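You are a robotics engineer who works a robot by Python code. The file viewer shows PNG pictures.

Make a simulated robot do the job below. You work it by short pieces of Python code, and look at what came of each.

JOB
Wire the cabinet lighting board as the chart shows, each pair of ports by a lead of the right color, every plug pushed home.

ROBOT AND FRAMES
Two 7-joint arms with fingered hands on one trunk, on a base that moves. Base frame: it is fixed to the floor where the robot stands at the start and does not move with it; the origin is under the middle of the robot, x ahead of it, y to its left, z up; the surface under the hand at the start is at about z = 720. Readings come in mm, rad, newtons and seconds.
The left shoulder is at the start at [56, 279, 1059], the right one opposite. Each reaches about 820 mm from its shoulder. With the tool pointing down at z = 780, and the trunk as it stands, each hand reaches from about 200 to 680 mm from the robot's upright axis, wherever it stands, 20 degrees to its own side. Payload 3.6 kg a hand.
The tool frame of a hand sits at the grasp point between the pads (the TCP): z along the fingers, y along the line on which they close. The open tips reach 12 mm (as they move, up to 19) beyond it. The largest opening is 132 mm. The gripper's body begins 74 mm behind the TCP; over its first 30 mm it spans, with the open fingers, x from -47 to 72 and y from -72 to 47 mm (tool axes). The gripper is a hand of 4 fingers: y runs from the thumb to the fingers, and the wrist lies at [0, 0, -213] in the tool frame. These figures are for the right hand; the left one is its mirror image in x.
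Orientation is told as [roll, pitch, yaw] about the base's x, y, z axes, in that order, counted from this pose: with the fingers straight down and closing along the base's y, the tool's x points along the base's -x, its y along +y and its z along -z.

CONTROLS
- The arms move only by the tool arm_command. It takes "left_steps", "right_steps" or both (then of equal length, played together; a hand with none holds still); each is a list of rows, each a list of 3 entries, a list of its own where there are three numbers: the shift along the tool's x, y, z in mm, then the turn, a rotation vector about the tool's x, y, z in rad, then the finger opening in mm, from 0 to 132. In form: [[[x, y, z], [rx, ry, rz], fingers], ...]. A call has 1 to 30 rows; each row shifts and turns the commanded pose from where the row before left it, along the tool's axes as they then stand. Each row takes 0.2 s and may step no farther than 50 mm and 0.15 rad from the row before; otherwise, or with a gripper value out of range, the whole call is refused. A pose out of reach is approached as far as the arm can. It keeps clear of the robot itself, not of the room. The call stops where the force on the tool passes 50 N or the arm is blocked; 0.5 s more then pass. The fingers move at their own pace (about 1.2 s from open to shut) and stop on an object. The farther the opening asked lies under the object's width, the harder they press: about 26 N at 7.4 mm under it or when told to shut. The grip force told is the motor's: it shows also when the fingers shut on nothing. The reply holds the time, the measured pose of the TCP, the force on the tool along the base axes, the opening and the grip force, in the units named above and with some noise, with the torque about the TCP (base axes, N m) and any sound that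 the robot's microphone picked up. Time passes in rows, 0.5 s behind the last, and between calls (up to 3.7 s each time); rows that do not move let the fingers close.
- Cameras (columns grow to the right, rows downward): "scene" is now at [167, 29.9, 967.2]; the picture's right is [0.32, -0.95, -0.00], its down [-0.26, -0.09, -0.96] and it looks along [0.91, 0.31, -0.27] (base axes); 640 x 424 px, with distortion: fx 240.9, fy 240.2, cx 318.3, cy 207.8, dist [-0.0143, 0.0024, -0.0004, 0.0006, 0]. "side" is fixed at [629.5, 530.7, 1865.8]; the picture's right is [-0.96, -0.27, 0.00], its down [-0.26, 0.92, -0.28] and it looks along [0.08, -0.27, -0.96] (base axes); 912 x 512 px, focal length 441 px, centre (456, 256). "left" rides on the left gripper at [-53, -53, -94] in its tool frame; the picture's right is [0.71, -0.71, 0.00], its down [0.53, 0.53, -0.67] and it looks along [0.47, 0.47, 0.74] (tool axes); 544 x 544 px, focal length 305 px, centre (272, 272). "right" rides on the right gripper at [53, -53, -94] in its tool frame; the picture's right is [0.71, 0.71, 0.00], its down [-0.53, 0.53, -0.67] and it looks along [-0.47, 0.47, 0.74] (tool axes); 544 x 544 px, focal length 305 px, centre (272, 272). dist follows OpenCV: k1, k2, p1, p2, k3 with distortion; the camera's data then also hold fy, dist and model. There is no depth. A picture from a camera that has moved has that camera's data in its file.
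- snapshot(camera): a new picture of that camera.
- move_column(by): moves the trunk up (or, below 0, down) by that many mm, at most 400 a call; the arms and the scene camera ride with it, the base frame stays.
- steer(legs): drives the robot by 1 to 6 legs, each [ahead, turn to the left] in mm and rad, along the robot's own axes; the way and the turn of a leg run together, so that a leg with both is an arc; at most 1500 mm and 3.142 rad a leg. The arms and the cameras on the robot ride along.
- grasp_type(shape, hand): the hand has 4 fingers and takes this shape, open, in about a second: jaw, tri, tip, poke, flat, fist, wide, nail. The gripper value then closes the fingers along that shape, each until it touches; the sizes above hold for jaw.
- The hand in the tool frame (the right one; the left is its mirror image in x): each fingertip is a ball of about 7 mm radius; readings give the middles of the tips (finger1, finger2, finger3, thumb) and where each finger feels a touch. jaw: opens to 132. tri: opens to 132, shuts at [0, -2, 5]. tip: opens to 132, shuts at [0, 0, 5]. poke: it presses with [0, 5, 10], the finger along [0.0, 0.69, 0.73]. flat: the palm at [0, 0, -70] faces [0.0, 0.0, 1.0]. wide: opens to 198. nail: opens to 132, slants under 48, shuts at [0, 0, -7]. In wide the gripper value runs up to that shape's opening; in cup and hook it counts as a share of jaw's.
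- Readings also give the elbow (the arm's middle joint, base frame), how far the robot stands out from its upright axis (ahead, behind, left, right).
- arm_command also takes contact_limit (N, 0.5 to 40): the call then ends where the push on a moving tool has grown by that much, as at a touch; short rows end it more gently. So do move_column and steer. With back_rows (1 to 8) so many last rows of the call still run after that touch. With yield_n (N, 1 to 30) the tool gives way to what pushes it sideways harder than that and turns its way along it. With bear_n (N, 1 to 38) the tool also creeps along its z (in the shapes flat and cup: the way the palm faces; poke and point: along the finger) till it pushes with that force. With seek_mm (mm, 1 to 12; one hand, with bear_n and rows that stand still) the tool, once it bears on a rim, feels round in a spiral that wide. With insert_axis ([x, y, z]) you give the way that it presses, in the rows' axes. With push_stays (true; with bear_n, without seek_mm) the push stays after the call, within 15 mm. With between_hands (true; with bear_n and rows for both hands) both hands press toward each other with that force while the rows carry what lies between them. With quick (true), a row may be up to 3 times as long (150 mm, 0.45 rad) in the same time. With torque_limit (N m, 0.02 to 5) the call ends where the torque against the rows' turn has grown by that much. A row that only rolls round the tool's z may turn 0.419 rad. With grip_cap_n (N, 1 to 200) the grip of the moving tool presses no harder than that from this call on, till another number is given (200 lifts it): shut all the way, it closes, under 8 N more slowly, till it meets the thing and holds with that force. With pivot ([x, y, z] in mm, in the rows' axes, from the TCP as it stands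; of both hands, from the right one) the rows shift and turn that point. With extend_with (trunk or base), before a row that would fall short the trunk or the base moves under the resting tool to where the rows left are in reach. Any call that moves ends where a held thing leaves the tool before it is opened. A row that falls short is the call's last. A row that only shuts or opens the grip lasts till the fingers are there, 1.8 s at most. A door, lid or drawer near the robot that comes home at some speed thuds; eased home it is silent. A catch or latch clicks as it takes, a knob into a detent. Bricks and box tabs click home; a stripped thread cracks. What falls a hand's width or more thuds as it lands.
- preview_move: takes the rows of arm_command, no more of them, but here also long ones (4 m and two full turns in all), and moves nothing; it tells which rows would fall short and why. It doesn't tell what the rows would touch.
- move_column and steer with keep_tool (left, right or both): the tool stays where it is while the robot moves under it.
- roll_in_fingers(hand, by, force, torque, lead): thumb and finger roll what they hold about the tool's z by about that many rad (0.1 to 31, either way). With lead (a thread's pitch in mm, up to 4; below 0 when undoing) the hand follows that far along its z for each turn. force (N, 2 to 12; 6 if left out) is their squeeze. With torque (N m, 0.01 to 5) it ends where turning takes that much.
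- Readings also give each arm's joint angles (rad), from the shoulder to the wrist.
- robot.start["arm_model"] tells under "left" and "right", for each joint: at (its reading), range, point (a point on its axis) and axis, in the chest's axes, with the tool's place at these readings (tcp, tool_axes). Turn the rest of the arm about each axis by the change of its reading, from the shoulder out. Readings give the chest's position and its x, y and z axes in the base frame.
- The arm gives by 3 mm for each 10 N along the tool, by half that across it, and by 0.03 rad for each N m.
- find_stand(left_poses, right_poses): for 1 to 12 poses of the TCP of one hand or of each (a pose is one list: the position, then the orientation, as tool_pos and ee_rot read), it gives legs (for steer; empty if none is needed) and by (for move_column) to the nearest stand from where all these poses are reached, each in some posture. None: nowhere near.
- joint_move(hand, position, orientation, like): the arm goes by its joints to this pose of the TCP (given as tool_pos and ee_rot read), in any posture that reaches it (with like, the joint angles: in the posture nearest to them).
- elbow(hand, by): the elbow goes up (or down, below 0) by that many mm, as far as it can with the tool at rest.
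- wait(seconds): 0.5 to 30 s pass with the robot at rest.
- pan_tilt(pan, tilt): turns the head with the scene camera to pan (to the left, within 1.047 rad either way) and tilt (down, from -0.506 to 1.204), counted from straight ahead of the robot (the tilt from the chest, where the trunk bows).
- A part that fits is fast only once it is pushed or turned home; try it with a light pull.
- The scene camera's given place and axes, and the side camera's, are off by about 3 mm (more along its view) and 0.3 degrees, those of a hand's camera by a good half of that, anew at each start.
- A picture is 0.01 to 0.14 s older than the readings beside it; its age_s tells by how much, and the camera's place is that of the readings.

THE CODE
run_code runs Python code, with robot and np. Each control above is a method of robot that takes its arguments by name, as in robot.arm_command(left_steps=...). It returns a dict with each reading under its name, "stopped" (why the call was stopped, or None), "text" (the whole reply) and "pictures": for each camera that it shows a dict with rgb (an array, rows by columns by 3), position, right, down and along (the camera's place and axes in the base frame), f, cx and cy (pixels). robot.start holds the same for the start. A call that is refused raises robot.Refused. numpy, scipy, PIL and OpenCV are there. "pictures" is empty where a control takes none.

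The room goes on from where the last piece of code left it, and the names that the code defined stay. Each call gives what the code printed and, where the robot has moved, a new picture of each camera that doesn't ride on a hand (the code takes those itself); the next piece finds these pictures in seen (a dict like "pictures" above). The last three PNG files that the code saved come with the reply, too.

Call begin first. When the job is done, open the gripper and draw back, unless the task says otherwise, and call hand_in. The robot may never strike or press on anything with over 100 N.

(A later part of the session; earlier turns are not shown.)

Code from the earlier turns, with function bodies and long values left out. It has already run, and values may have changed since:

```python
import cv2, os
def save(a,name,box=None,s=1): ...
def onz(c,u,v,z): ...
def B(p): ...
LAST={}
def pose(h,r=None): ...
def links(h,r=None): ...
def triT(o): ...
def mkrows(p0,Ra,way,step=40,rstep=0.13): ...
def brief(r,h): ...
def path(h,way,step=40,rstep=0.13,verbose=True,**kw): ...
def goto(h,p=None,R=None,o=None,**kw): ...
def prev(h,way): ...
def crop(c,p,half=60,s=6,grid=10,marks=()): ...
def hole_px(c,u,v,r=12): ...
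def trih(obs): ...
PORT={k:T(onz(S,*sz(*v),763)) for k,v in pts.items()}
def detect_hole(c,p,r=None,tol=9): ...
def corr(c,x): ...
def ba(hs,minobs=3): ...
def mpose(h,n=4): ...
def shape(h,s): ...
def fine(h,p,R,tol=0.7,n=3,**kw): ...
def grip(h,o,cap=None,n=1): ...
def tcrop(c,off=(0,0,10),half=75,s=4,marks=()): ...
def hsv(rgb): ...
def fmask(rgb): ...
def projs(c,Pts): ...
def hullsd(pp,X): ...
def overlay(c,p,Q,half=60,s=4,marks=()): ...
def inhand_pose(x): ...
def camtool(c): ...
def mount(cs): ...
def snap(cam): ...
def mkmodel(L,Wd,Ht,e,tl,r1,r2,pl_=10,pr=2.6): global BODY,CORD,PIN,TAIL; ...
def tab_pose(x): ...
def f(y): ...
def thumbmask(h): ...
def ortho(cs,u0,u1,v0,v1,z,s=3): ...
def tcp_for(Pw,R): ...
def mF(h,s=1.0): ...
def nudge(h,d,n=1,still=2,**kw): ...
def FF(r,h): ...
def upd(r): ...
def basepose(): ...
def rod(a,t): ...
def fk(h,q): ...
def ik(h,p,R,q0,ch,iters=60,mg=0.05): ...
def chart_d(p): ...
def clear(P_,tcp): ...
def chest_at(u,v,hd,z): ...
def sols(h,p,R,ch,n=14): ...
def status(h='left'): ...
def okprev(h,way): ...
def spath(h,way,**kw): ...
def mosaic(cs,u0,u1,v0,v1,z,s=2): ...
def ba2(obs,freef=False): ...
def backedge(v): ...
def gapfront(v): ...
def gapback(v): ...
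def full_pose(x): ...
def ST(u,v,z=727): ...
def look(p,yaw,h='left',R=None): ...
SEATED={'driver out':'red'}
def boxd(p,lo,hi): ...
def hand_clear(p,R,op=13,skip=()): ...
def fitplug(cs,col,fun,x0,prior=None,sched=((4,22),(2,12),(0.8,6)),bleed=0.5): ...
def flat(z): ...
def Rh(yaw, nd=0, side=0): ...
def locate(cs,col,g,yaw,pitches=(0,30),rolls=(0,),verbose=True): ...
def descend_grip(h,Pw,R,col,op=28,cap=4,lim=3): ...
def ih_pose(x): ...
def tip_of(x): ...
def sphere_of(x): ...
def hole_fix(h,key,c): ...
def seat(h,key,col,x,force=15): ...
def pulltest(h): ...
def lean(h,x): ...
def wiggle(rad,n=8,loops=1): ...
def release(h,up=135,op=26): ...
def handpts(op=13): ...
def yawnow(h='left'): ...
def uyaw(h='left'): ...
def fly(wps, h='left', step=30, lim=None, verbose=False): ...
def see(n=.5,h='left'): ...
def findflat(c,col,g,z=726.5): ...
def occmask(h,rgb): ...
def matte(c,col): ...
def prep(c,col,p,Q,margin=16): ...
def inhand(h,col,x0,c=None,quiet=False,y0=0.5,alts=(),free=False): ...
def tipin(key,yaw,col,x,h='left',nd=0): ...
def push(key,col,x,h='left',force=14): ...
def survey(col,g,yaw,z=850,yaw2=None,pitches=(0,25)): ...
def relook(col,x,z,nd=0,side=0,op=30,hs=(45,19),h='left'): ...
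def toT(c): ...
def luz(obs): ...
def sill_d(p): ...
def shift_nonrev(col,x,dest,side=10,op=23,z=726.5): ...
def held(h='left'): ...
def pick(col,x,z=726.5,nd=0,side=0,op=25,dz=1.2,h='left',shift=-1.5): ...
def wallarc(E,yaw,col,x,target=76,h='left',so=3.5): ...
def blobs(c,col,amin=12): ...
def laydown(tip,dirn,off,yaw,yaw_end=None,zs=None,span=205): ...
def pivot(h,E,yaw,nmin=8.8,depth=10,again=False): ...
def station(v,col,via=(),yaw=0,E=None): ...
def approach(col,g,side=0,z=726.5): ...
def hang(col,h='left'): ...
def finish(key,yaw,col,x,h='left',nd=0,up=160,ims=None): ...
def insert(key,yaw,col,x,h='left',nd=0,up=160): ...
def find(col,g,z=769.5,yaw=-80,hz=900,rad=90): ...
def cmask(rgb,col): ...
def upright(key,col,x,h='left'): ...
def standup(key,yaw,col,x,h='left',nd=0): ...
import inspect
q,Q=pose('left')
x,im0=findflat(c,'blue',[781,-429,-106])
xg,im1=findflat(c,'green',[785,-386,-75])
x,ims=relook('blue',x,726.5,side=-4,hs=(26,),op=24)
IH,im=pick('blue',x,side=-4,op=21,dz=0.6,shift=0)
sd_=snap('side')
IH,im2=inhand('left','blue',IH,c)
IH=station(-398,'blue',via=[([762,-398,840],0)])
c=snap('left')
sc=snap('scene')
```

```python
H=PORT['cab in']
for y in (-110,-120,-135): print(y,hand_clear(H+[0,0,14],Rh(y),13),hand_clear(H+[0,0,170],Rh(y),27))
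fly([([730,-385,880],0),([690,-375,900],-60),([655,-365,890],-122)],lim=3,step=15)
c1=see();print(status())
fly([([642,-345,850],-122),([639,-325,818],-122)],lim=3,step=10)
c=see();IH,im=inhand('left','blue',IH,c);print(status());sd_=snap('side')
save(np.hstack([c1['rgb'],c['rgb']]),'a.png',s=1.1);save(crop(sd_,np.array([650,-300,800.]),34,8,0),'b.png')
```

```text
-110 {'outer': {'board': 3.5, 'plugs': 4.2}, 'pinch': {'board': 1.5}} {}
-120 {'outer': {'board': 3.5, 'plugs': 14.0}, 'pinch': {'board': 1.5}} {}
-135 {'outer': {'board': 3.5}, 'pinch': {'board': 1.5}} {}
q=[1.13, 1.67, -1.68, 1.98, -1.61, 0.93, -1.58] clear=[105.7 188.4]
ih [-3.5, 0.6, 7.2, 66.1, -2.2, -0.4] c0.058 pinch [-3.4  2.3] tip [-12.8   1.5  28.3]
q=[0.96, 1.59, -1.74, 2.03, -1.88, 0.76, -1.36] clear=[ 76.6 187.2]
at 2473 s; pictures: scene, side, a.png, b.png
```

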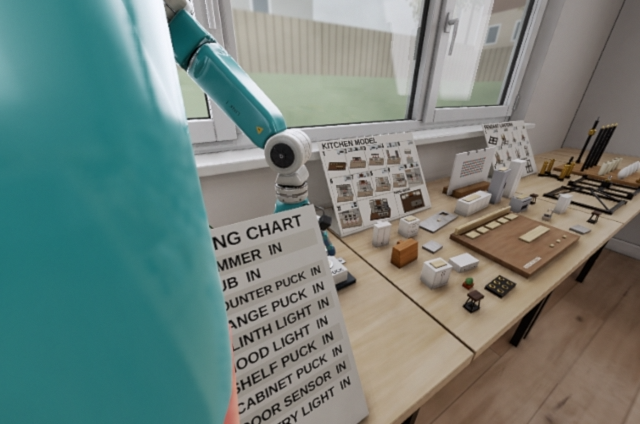

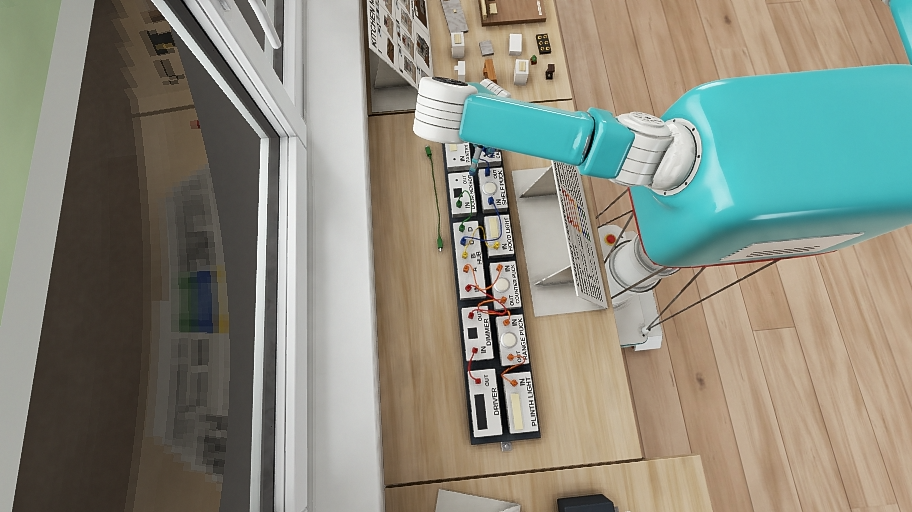

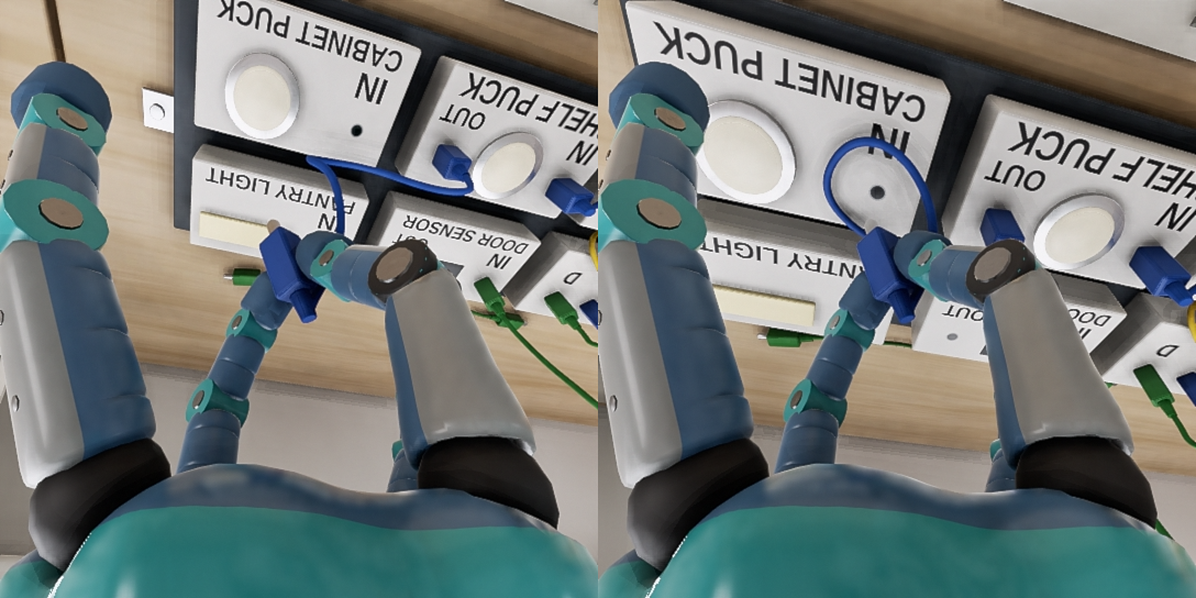

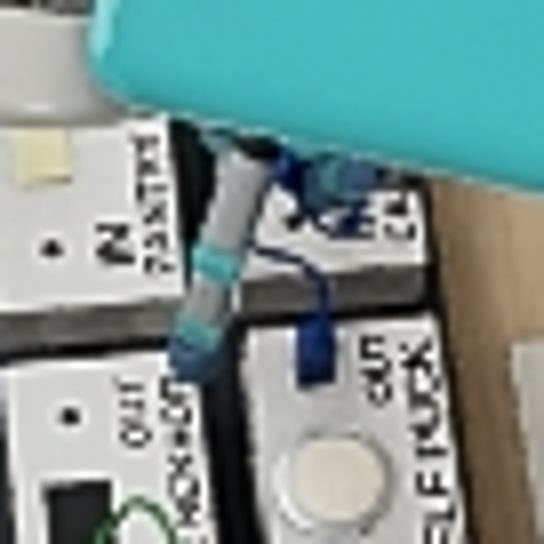

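```python
fly([([655,-345,885],-122),([745,-360,870],-122),([745,-355,812],-122)],lim=3,step=12)
c1=see()
fly([([690,-340,808],-125),([640,-325,808],-128)],lim=3,step=8)
c=see();IH,im=inhand('left','blue',IH,c);print(status());sd_=snap('side')
save(np.hstack([c1['rgb'],c['rgb']]),'a.png',s=1.1);save(crop(sd_,np.array([650,-300,800.]),34,8,0),'b.png')
```

```text
ih [-3.5, 0.5, 7.0, 67.3, -2.4, 0.1] c0.031 pinch [-3.2  2.4] tip [-12.3   1.5  28.2]
q=[0.99, 1.56, -1.8, 1.98, -1.88, 0.73, -1.46] clear=[ 77.6 190.3]
at 2488 s; pictures: scene, side, a.png, b.png
```

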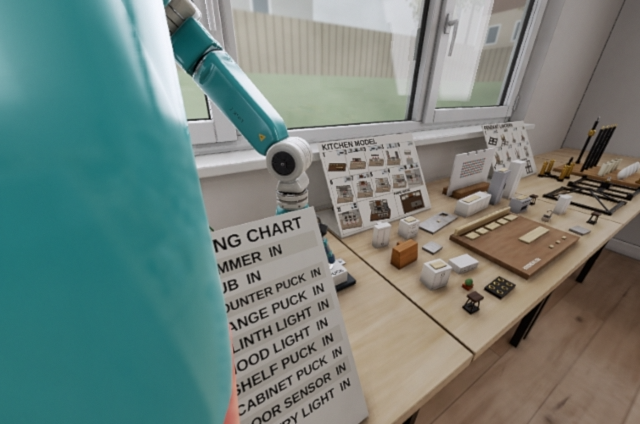

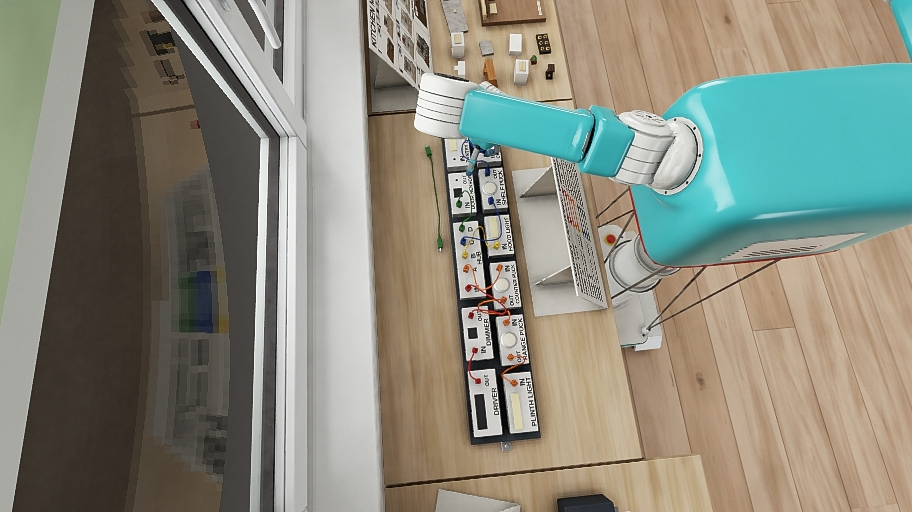

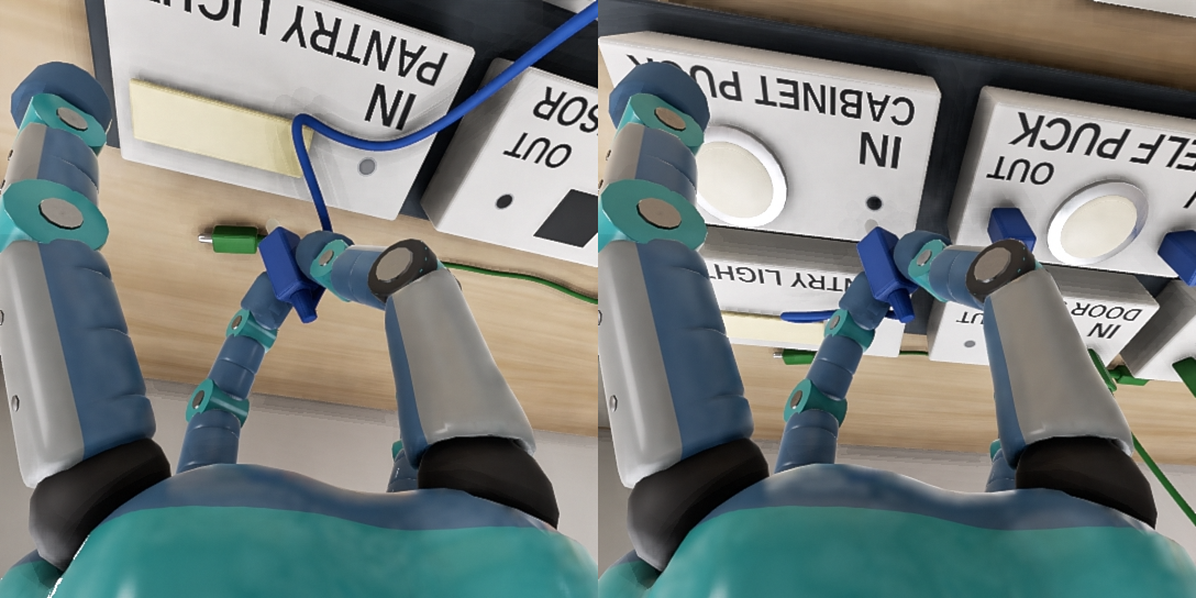

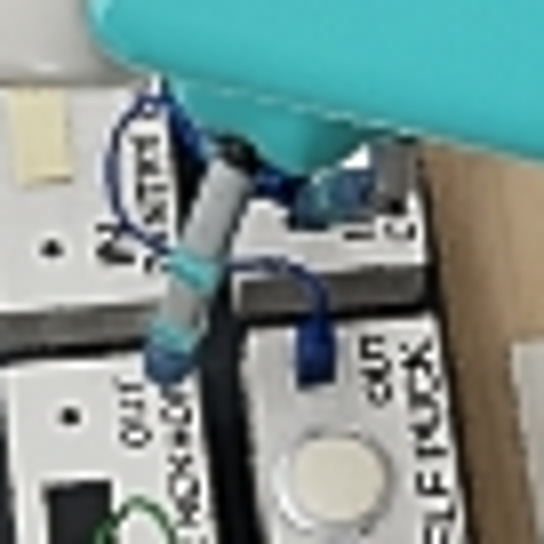

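```python
IH,ok=insert('cab in',-128,'blue',IH,up=150);print(ok,status())
c=snap('left');save(c['rgb'],'b.png')
```

```text
clear {'outer': {'board': 6.5, 'plugs': 22.4}, 'pinch': {'board': 4.5}}
ih [-3.5, 0.5, 6.8, 67.2, -2.2, 0.0] c0.037 pinch [-3.   2.5] tip [-12.4   1.4  28. ]
hole seen off [-0.2 -0.3]
left p=[ 636.9 -324.1  790.6] rpy=[   0.1   -0.1 -128. ] F=[1.8 0.8 1.2] op=5.6 gf=6.4 elb=[ 747.8 -179.5 1229.5] stop=stopped in row 7 (left hand): the force on the tool changed by as much as was asked; the commanded pose now lies on the row's line, as far along as the tool got
ih [-3.3, 0.5, 6.5, 66.9, -4.0, -0.3] c0.037 pinch [-2.7  2.4] tip [-12.3   2.1  27.6]
sphere [-0.1  1.1  2.5] [ 1.1 -0.1  2.2]
 adj sphere [1.  0.3 2.6] [1.7 0.8 3.4] 71.29412561887105
 adj sphere [0.  0.9 2.1] [2.3 1.3 5. ] 72.41773174472964
 adj sphere [0.6 0.4 1.9] [2.1 1.7 5.6] 73.2594205170385
TIP NOT IN
False q=[0.95, 1.5, -1.79, 1.94, -1.91, 0.71, -1.44] clear=[ 70.  193.4]
at 2505 s; pictures: scene, side, a.png, b.png
```

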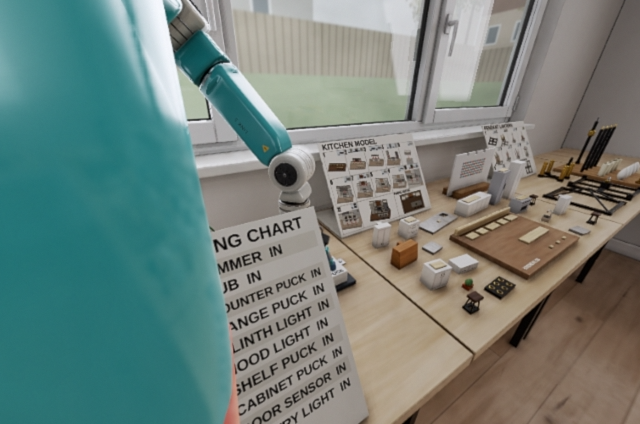

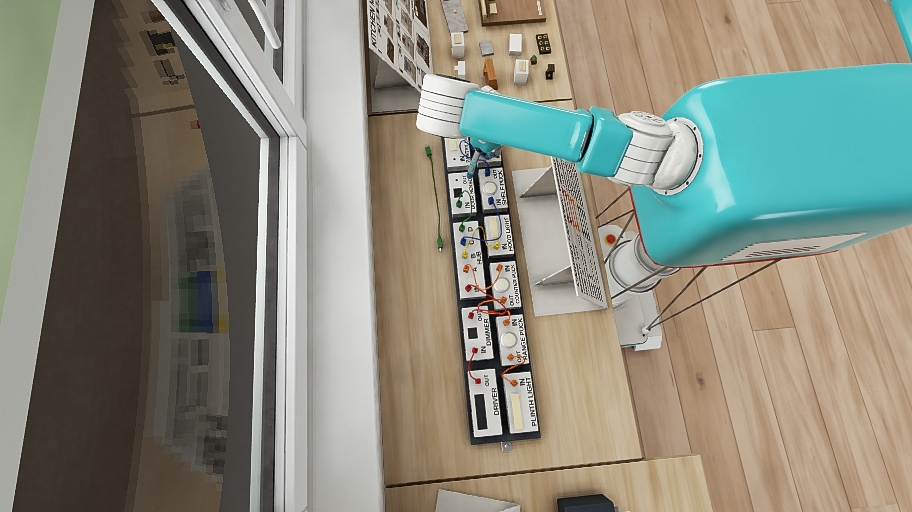

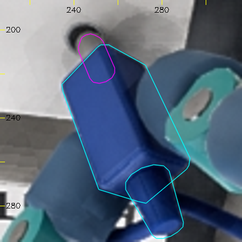

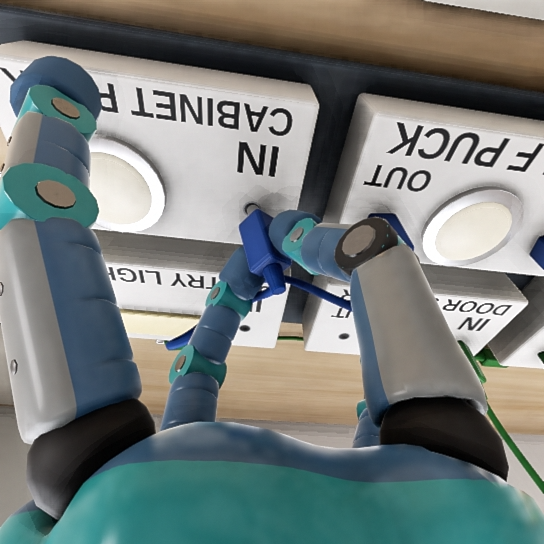

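```python
c=see();q,Q=mpose('left',1);print(FF(LAST,'left'))
x,im=inhand('left','blue',IH,c,free=True);print(q+Q@sphere_of(x)-H)
save(np.hstack([crop(c,H,22,12,0),crop(c,H,22,12,0,marks=[H,H+[5,0,0],H+[0,10,0]]),cv2.resize(im,(528,528))]),'a.png')
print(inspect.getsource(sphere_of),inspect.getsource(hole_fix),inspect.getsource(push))
```

```text
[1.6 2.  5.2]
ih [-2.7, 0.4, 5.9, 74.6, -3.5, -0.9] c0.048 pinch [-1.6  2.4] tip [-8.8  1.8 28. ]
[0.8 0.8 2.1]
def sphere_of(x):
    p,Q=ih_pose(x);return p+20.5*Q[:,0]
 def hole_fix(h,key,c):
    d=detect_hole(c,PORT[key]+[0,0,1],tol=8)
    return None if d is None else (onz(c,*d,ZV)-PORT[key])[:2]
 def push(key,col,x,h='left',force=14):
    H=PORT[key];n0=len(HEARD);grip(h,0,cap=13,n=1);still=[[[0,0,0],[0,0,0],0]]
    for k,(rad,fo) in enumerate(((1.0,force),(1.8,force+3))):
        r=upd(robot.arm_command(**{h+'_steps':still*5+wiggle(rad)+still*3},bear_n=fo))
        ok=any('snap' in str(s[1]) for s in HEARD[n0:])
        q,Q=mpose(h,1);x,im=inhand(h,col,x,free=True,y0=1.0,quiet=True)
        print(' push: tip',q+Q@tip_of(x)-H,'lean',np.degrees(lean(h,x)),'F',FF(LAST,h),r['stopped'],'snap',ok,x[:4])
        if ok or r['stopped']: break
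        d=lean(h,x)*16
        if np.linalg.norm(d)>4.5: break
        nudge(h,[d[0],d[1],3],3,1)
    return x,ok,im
at 2506 s; pictures: scene, side, a.png
```

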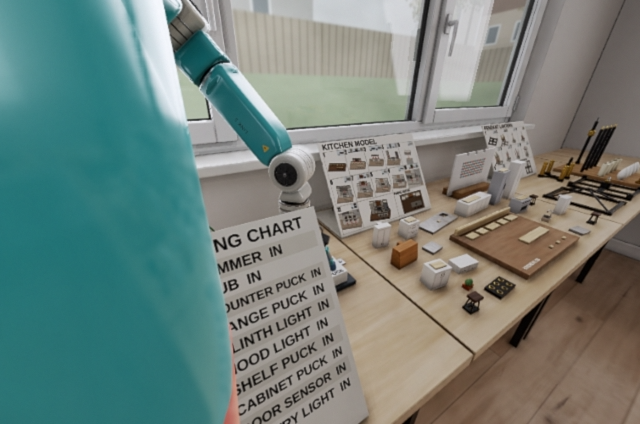

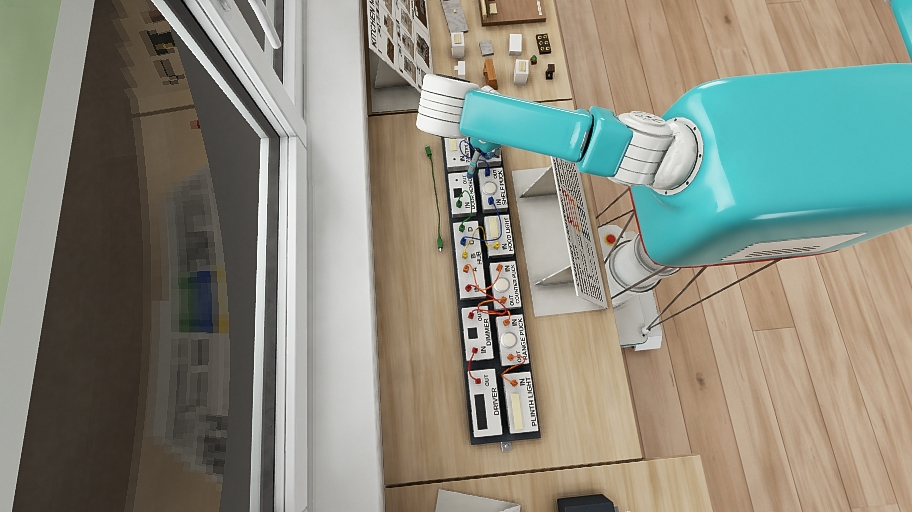

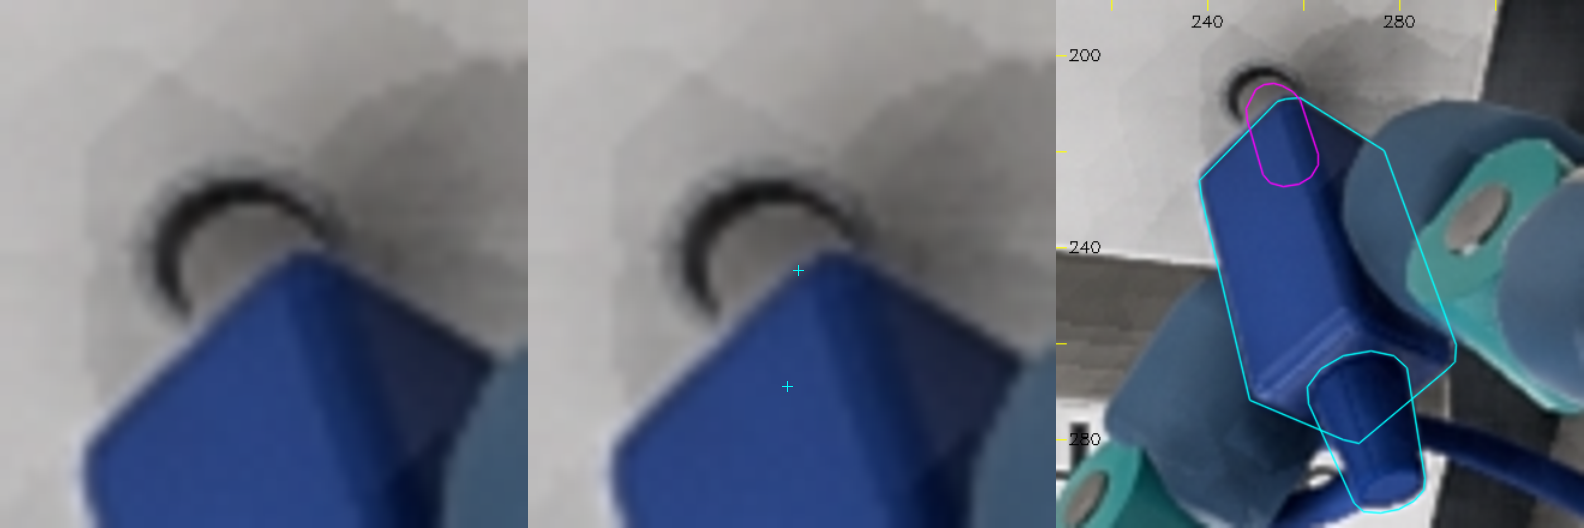

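```python
nudge('left',[0,0,0.8],2,1)
x,ok,im=standup('cab in',-128,'blue',x);print(ok,FF(LAST,'left'),pose('left')[0])
c=snap('left');save(np.hstack([crop(c,H,22,12,0),cv2.resize(im,(528,528))]),'a.png',s=.8)
```

```text
lean [-3.3 -4.8] sphere [-0.8 -0.   0.2] F [1.3 2.2 7.4] c0.045 [-1.5  0.7  5.6 84. ]
 lean [-2.1 -1.5] sphere [-1.2  0.2 -0. ] F [0.9 1.9 5.7] c0.050 [-1.3  0.7  6.  87.4]
True [0.9 1.9 5.7] [ 632.1 -332.5  788.9]
at 2510 s; pictures: scene, side, a.png
```

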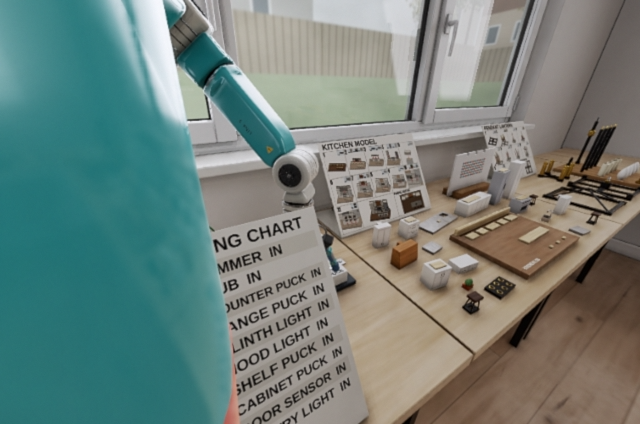

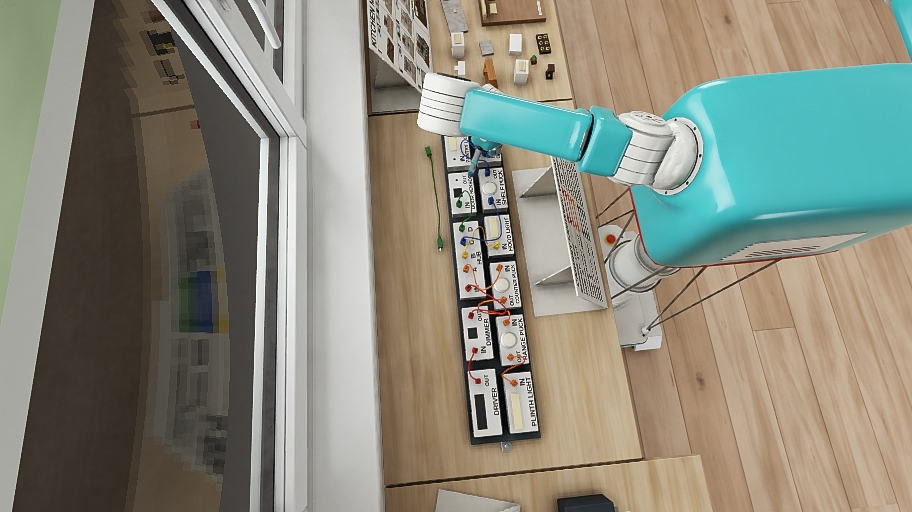

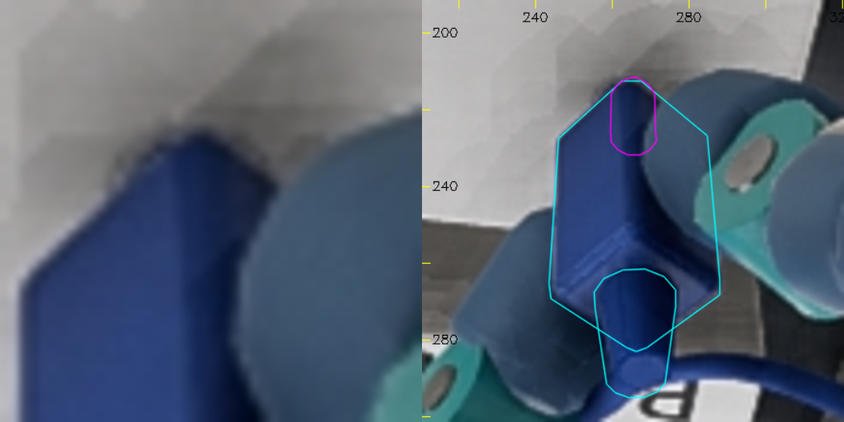

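```python
x,ok,im=push('cab in','blue',x);save(im,'a.png',s=.7)
if ok and pulltest('left'):
    SEATED['cab in']='blue';r=release('left',up=150);print('SEATED',len(SEATED),r['stopped'])
print(status(),pose('left')[0]);c=snap('left');save(c['rgb'],'b.png')
```

```text
HEARD snap
 push: tip [-0.6  1.1 -8.9] lean [0.8 1.3] F [ 1.3  1.1 14.5] None snap True [-1.   1.2  4.6 91.4]
pull [-0.8  0.5 -2.8] rose 1.8
left p=[ 633.3 -333.5  935.5] rpy=[   0.1    0.1 -128.2] F=[ 0.8 -0.7  0.2] op=25.9 gf=0.1 elb=[ 752.3 -121.5 1302.7] stop=None
SEATED 18 None
q=[1.16, 1.8, -1.62, 2.19, -1.62, 1.02, -1.6] clear=[ 81.3 184.7] [ 633.3 -333.5  935.5]
at 2527 s; pictures: scene, side, a.png, b.png
```

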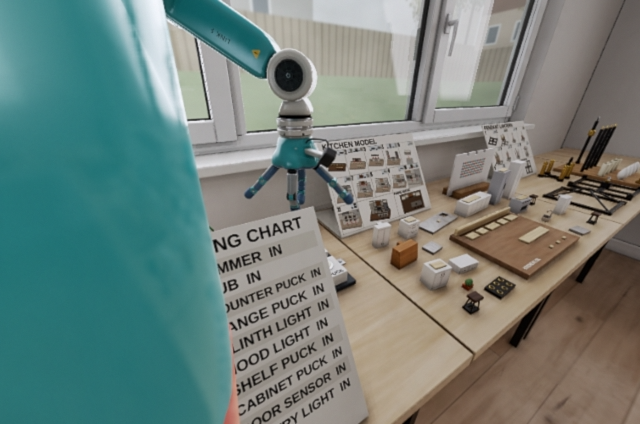

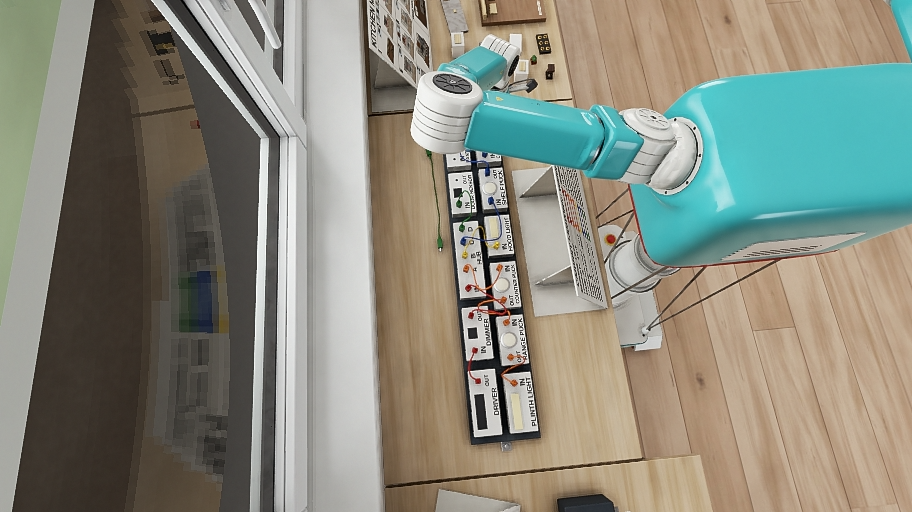

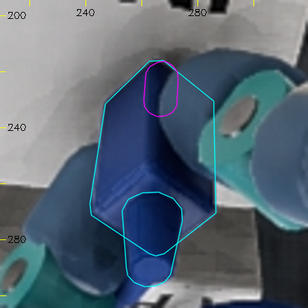

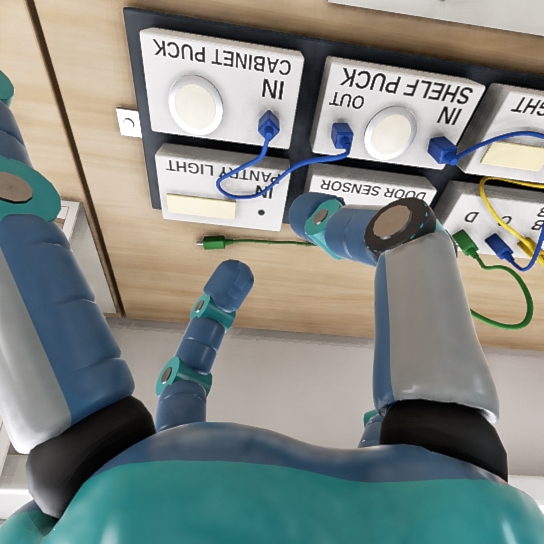

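```python
cA=c
fly([([720,-370,945],-100),([785,-385,900],-75)],lim=3,step=20);cB=see()
x,im0=findflat(cB,'green',[788,-385,-75])
fly([([x[0],x[1],800],x[2],0,-6)],lim=3,step=12);c=see();x,im1=findflat(c,'green',x);print(status())
save(np.hstack([im0,im1,cv2.resize(cB['rgb'],(440,440))]),'a.png',s=.9)
for sd in (0,-4,-8):
    R=Rh(x[2],0,sd);print(sd,hand_clear(tcp_for([x[0],x[1],728.5],R),R,21))
```

```text
flat [ 787.8 -385.2  -79.5] 0.022
flat [ 788.1 -384.1  -79.6] 0.028
q=[0.85, 1.47, -1.66, 1.25, -1.03, 0.78, -1.68] clear=[182.4  79.7]
0 {'outer': {'board': 15.4, 'table': 9.5}, 'pinch': {'board': 6.1, 'table': 1.5}}
-4 {'outer': {'board': 16.0, 'table': 9.5}, 'pinch': {'board': 8.4, 'table': 0.3}}
-8 {'outer': {'board': 16.5, 'table': 9.4}, 'pinch': {'board': 11.2, 'table': -0.8}}
at 2540 s; pictures: scene, side, a.png
```

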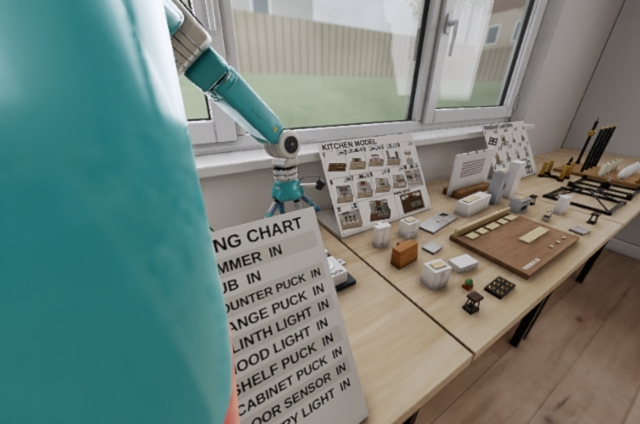

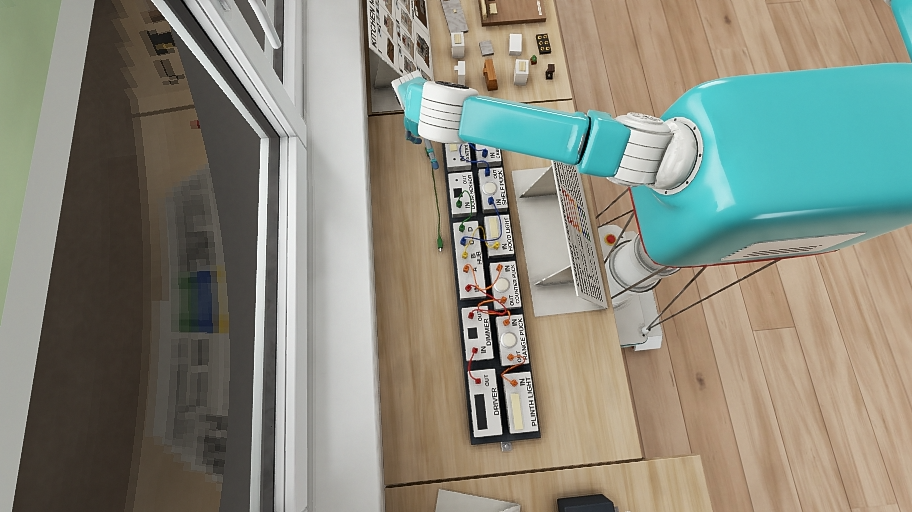

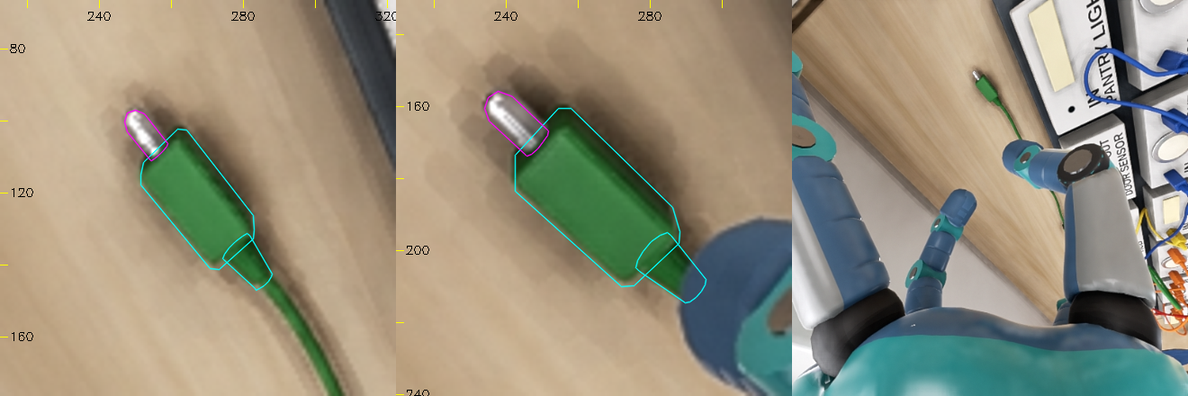

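```python
x,ims=relook('green',x,726.5,side=-3,hs=(26,),op=24)
x[0]+=0.5
IH,im=pick('green',x,side=-3,op=22,dz=0.7,shift=-0.5);print(status())
save(np.hstack([ims[0],im]),'a.png',s=.6)
IH=station(-404,'green',via=[([805,-385,790],-75),([800,-395,830],-30),([765,-404,830],0)]);print(status())
```

```text
flat [ 787.7 -383.3  -79.3] 0.031
clear {'outer': {'board': 15.3, 'table': 9.1}, 'pinch': {'board': 7.5, 'table': 0.2}}
at [0.6 0.7 0.7] [ 0.2  0.4 -0. ] None
op 8.9 [None, [-0.4, 7.2, 4.4], None, [0.1, -5.7, 5.2]]
ih [-2.2, 0.9, 6.7, 1.6, 1.3, 1.2] c0.047 pinch [-2.3 -1.7] tip [-25.2   0.3   7.3]
q=[0.82, 1.36, -1.71, 1.17, -1.07, 0.7, -1.65] clear=[173.3  79.6]
pivot end [2.2 1.3 0.7] [ 3.4  0.1 -0.2]
ih [-2.0, 0.7, 7.6, 44.5, 0.6, 0.0] c0.013 pinch [-3.3 -0.4] tip [-18.4   0.5  23.7]
q=[1.1, 1.43, -1.93, 1.4, -1.23, 0.7, 0.04] clear=[190.8 131.8]
at 2578 s; pictures: scene, side, a.png, b.png
```

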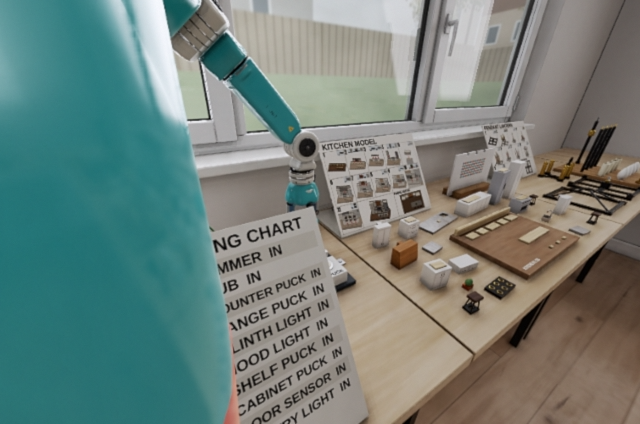

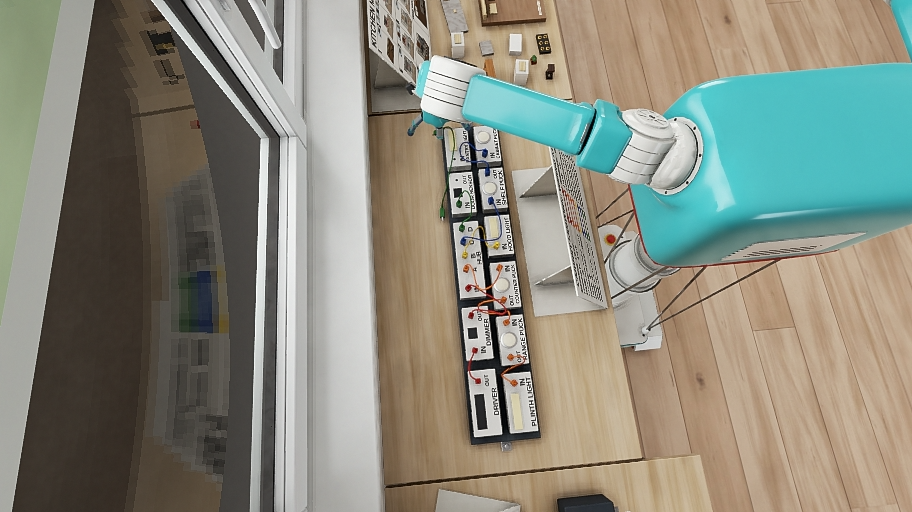

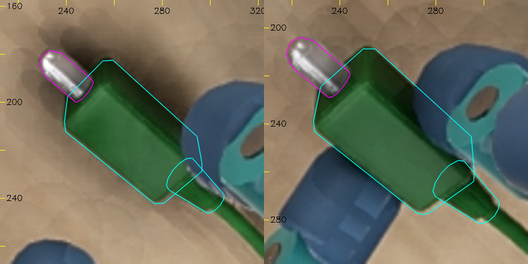

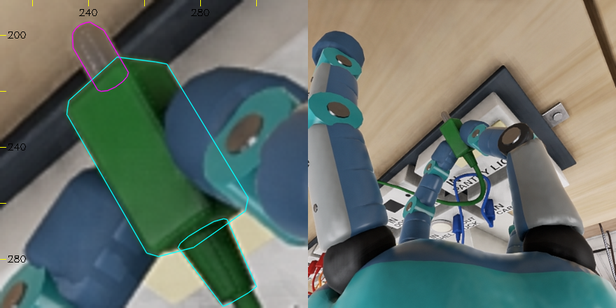

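```python
v=-418
fly([([730,-412,835],0),([gapback(v)-22,v,828],0)],lim=4,step=15)
IH,im=wallarc([gapback(v),v],0,'green',IH,target=80,so=3)
c=snap('left');sd_=snap('side');save(np.hstack([im,cv2.resize(c['rgb'],(440,440)),crop(sd_,np.array([730,-300,740.]),55,4,0)]),'b.png',s=.9)
print(status())
```

```text
ih [0.0, 0.6, 7.2, 77.0, 1.8, -0.4] c0.010 pinch [-2.1 -0.5] tip [-5.1 -0.2 29.6]
q=[1.23, 1.36, -1.99, 1.62, -1.48, 0.7, 0.44] clear=[139.5 219.8]
at 2596 s; pictures: scene, side, b.png
```

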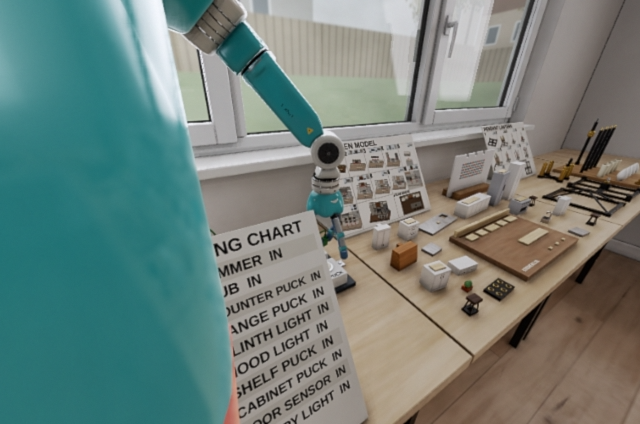

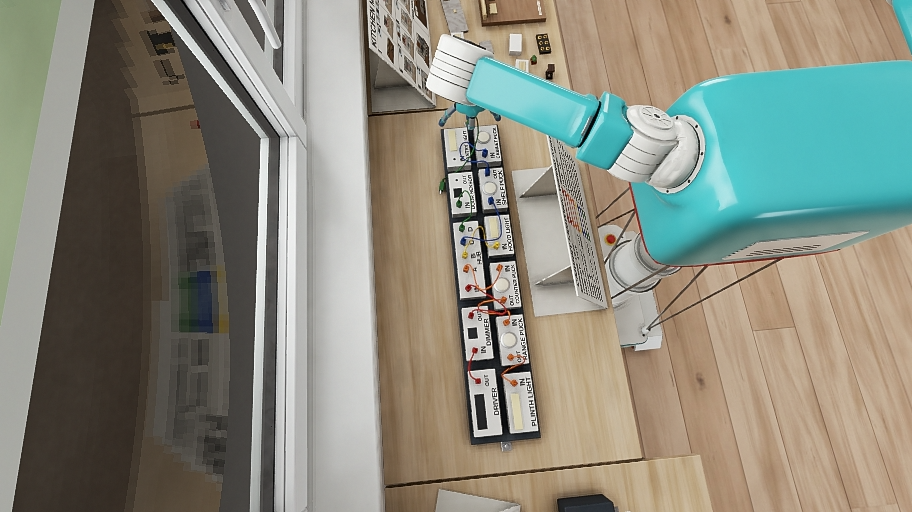

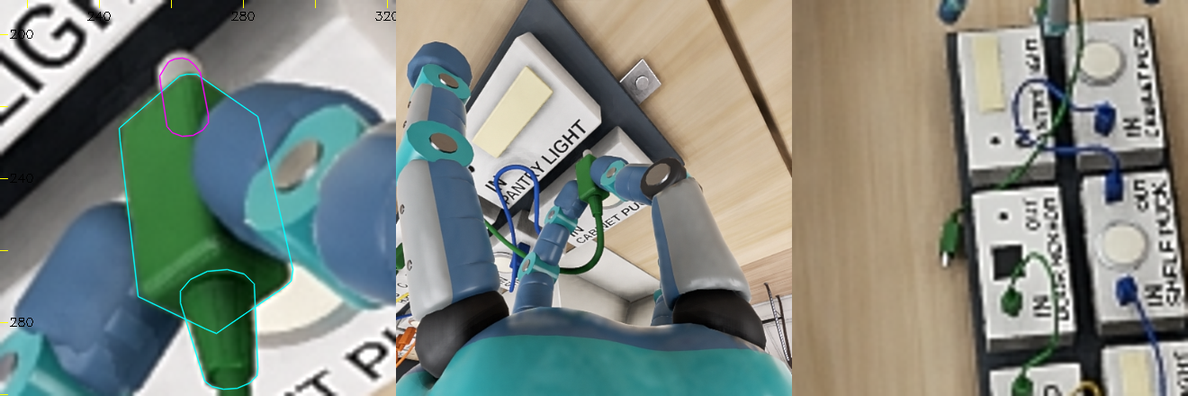

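```python
fly([([690,-410,850],0),([755,-370,920],-10),([785,-290,1030],-30),([795,-215,1030],-45)],lim=3,step=15);print(status())
off,c,best=hang('green');IH,im=inhand('left','green',IH,c)
q=pose('left')[0];off=onz(c,best[1],best[2],q[2]-207)-q;print(off)
```

```text
q=[1.44, 2.37, -1.84, 2.0, -1.35, 1.22, -0.95] clear=[209.6 162.1]
fit off [   8.    46.4 -220.8] [ 1.1 89.6 51. ] 0.016
ih [0.2, 0.5, 7.9, 73.3, 1.0, -0.5] c0.030 pinch [-2.7 -1. ] tip [-6.4  0.1 29.9]
[   7.5   41.5 -207. ]
at 2613 s; pictures: scene, side, a.png
```

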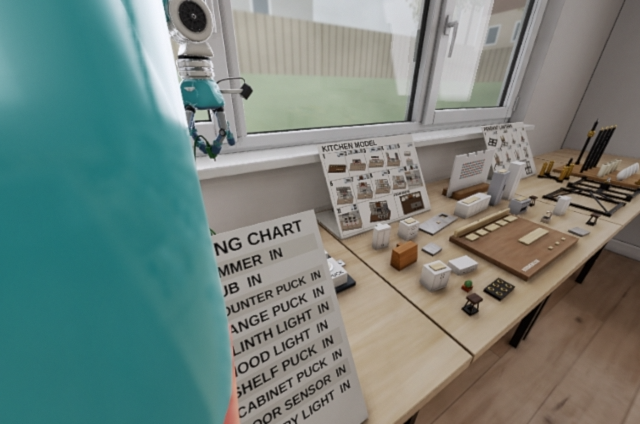

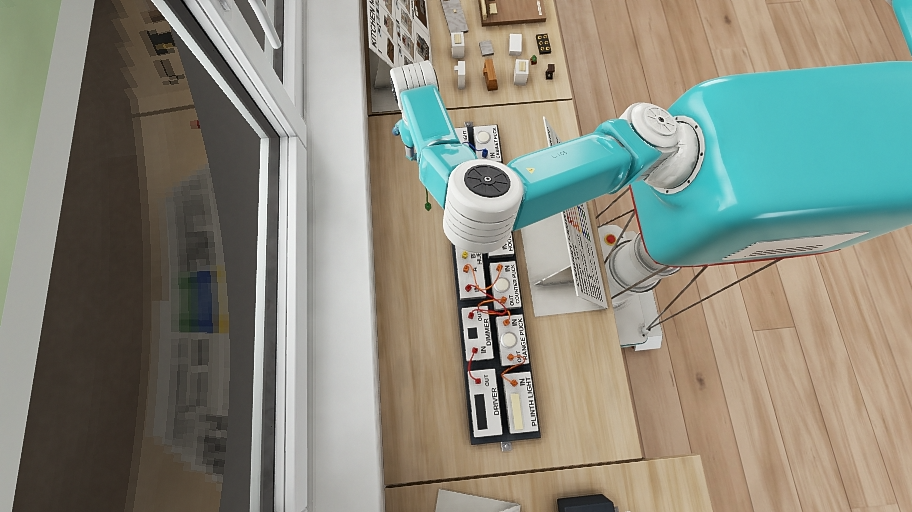

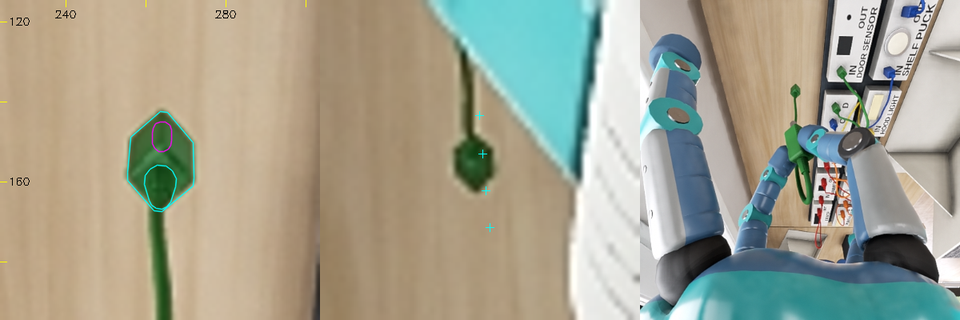

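```python
tip=np.array([820,-140,720+23]);td=tip-off;td[2]-=1;Y=-45
way=[(td,Y),(td+[-9,-38,-8],Y),(td+[-19,-77,-27],Y),(td+[-27,-106,-60],Y),([765,-300,850],Y),([728,-296,820],Y),([716,-268,812],Y)]
print([hand_clear(np.array(p,float),Rh(Y),13) for p,_ in way],hand_clear(PORT['door out']+[0,0,14],Rh(Y),13),hand_clear(PORT['door out']+[0,0,14],Rh(-52),27))
fly([(td+[0,0,25],Y)],step=15,lim=4);upd(robot.wait(seconds=1.5));print(status())
fly(way,step=9,lim=3);print(status())
c=see();sd_=snap('side');IH,im=inhand('left','green',IH,c)
save(np.hstack([c['rgb'],crop(sd_,np.array([760,-220,760.]),34,8,0)]),'b.png')
```

```text
[{}, {}, {}, {}, {}, {}, {'outer': {'plugs': 11.5}}] {'outer': {'board': 6.8, 'plugs': 5.3}, 'pinch': {'board': 1.5}} {'outer': {'board': 11.5, 'plugs': 9.2}, 'pinch': {'board': 1.5}}
q=[1.41, 2.37, -2.04, 1.96, -1.39, 1.02, -1.05] clear=[209.4 118.7]
q=[1.12, 1.7, -2.13, 1.93, -1.78, 0.5, -0.26] clear=[149.4 170.6]
ih [0.3, 0.6, 8.3, 74.0, -1.1, -0.5] c0.035 pinch [-3.1 -1.2] tip [-6.   1.  30.4]
at 2631 s; pictures: scene, side, b.png
```

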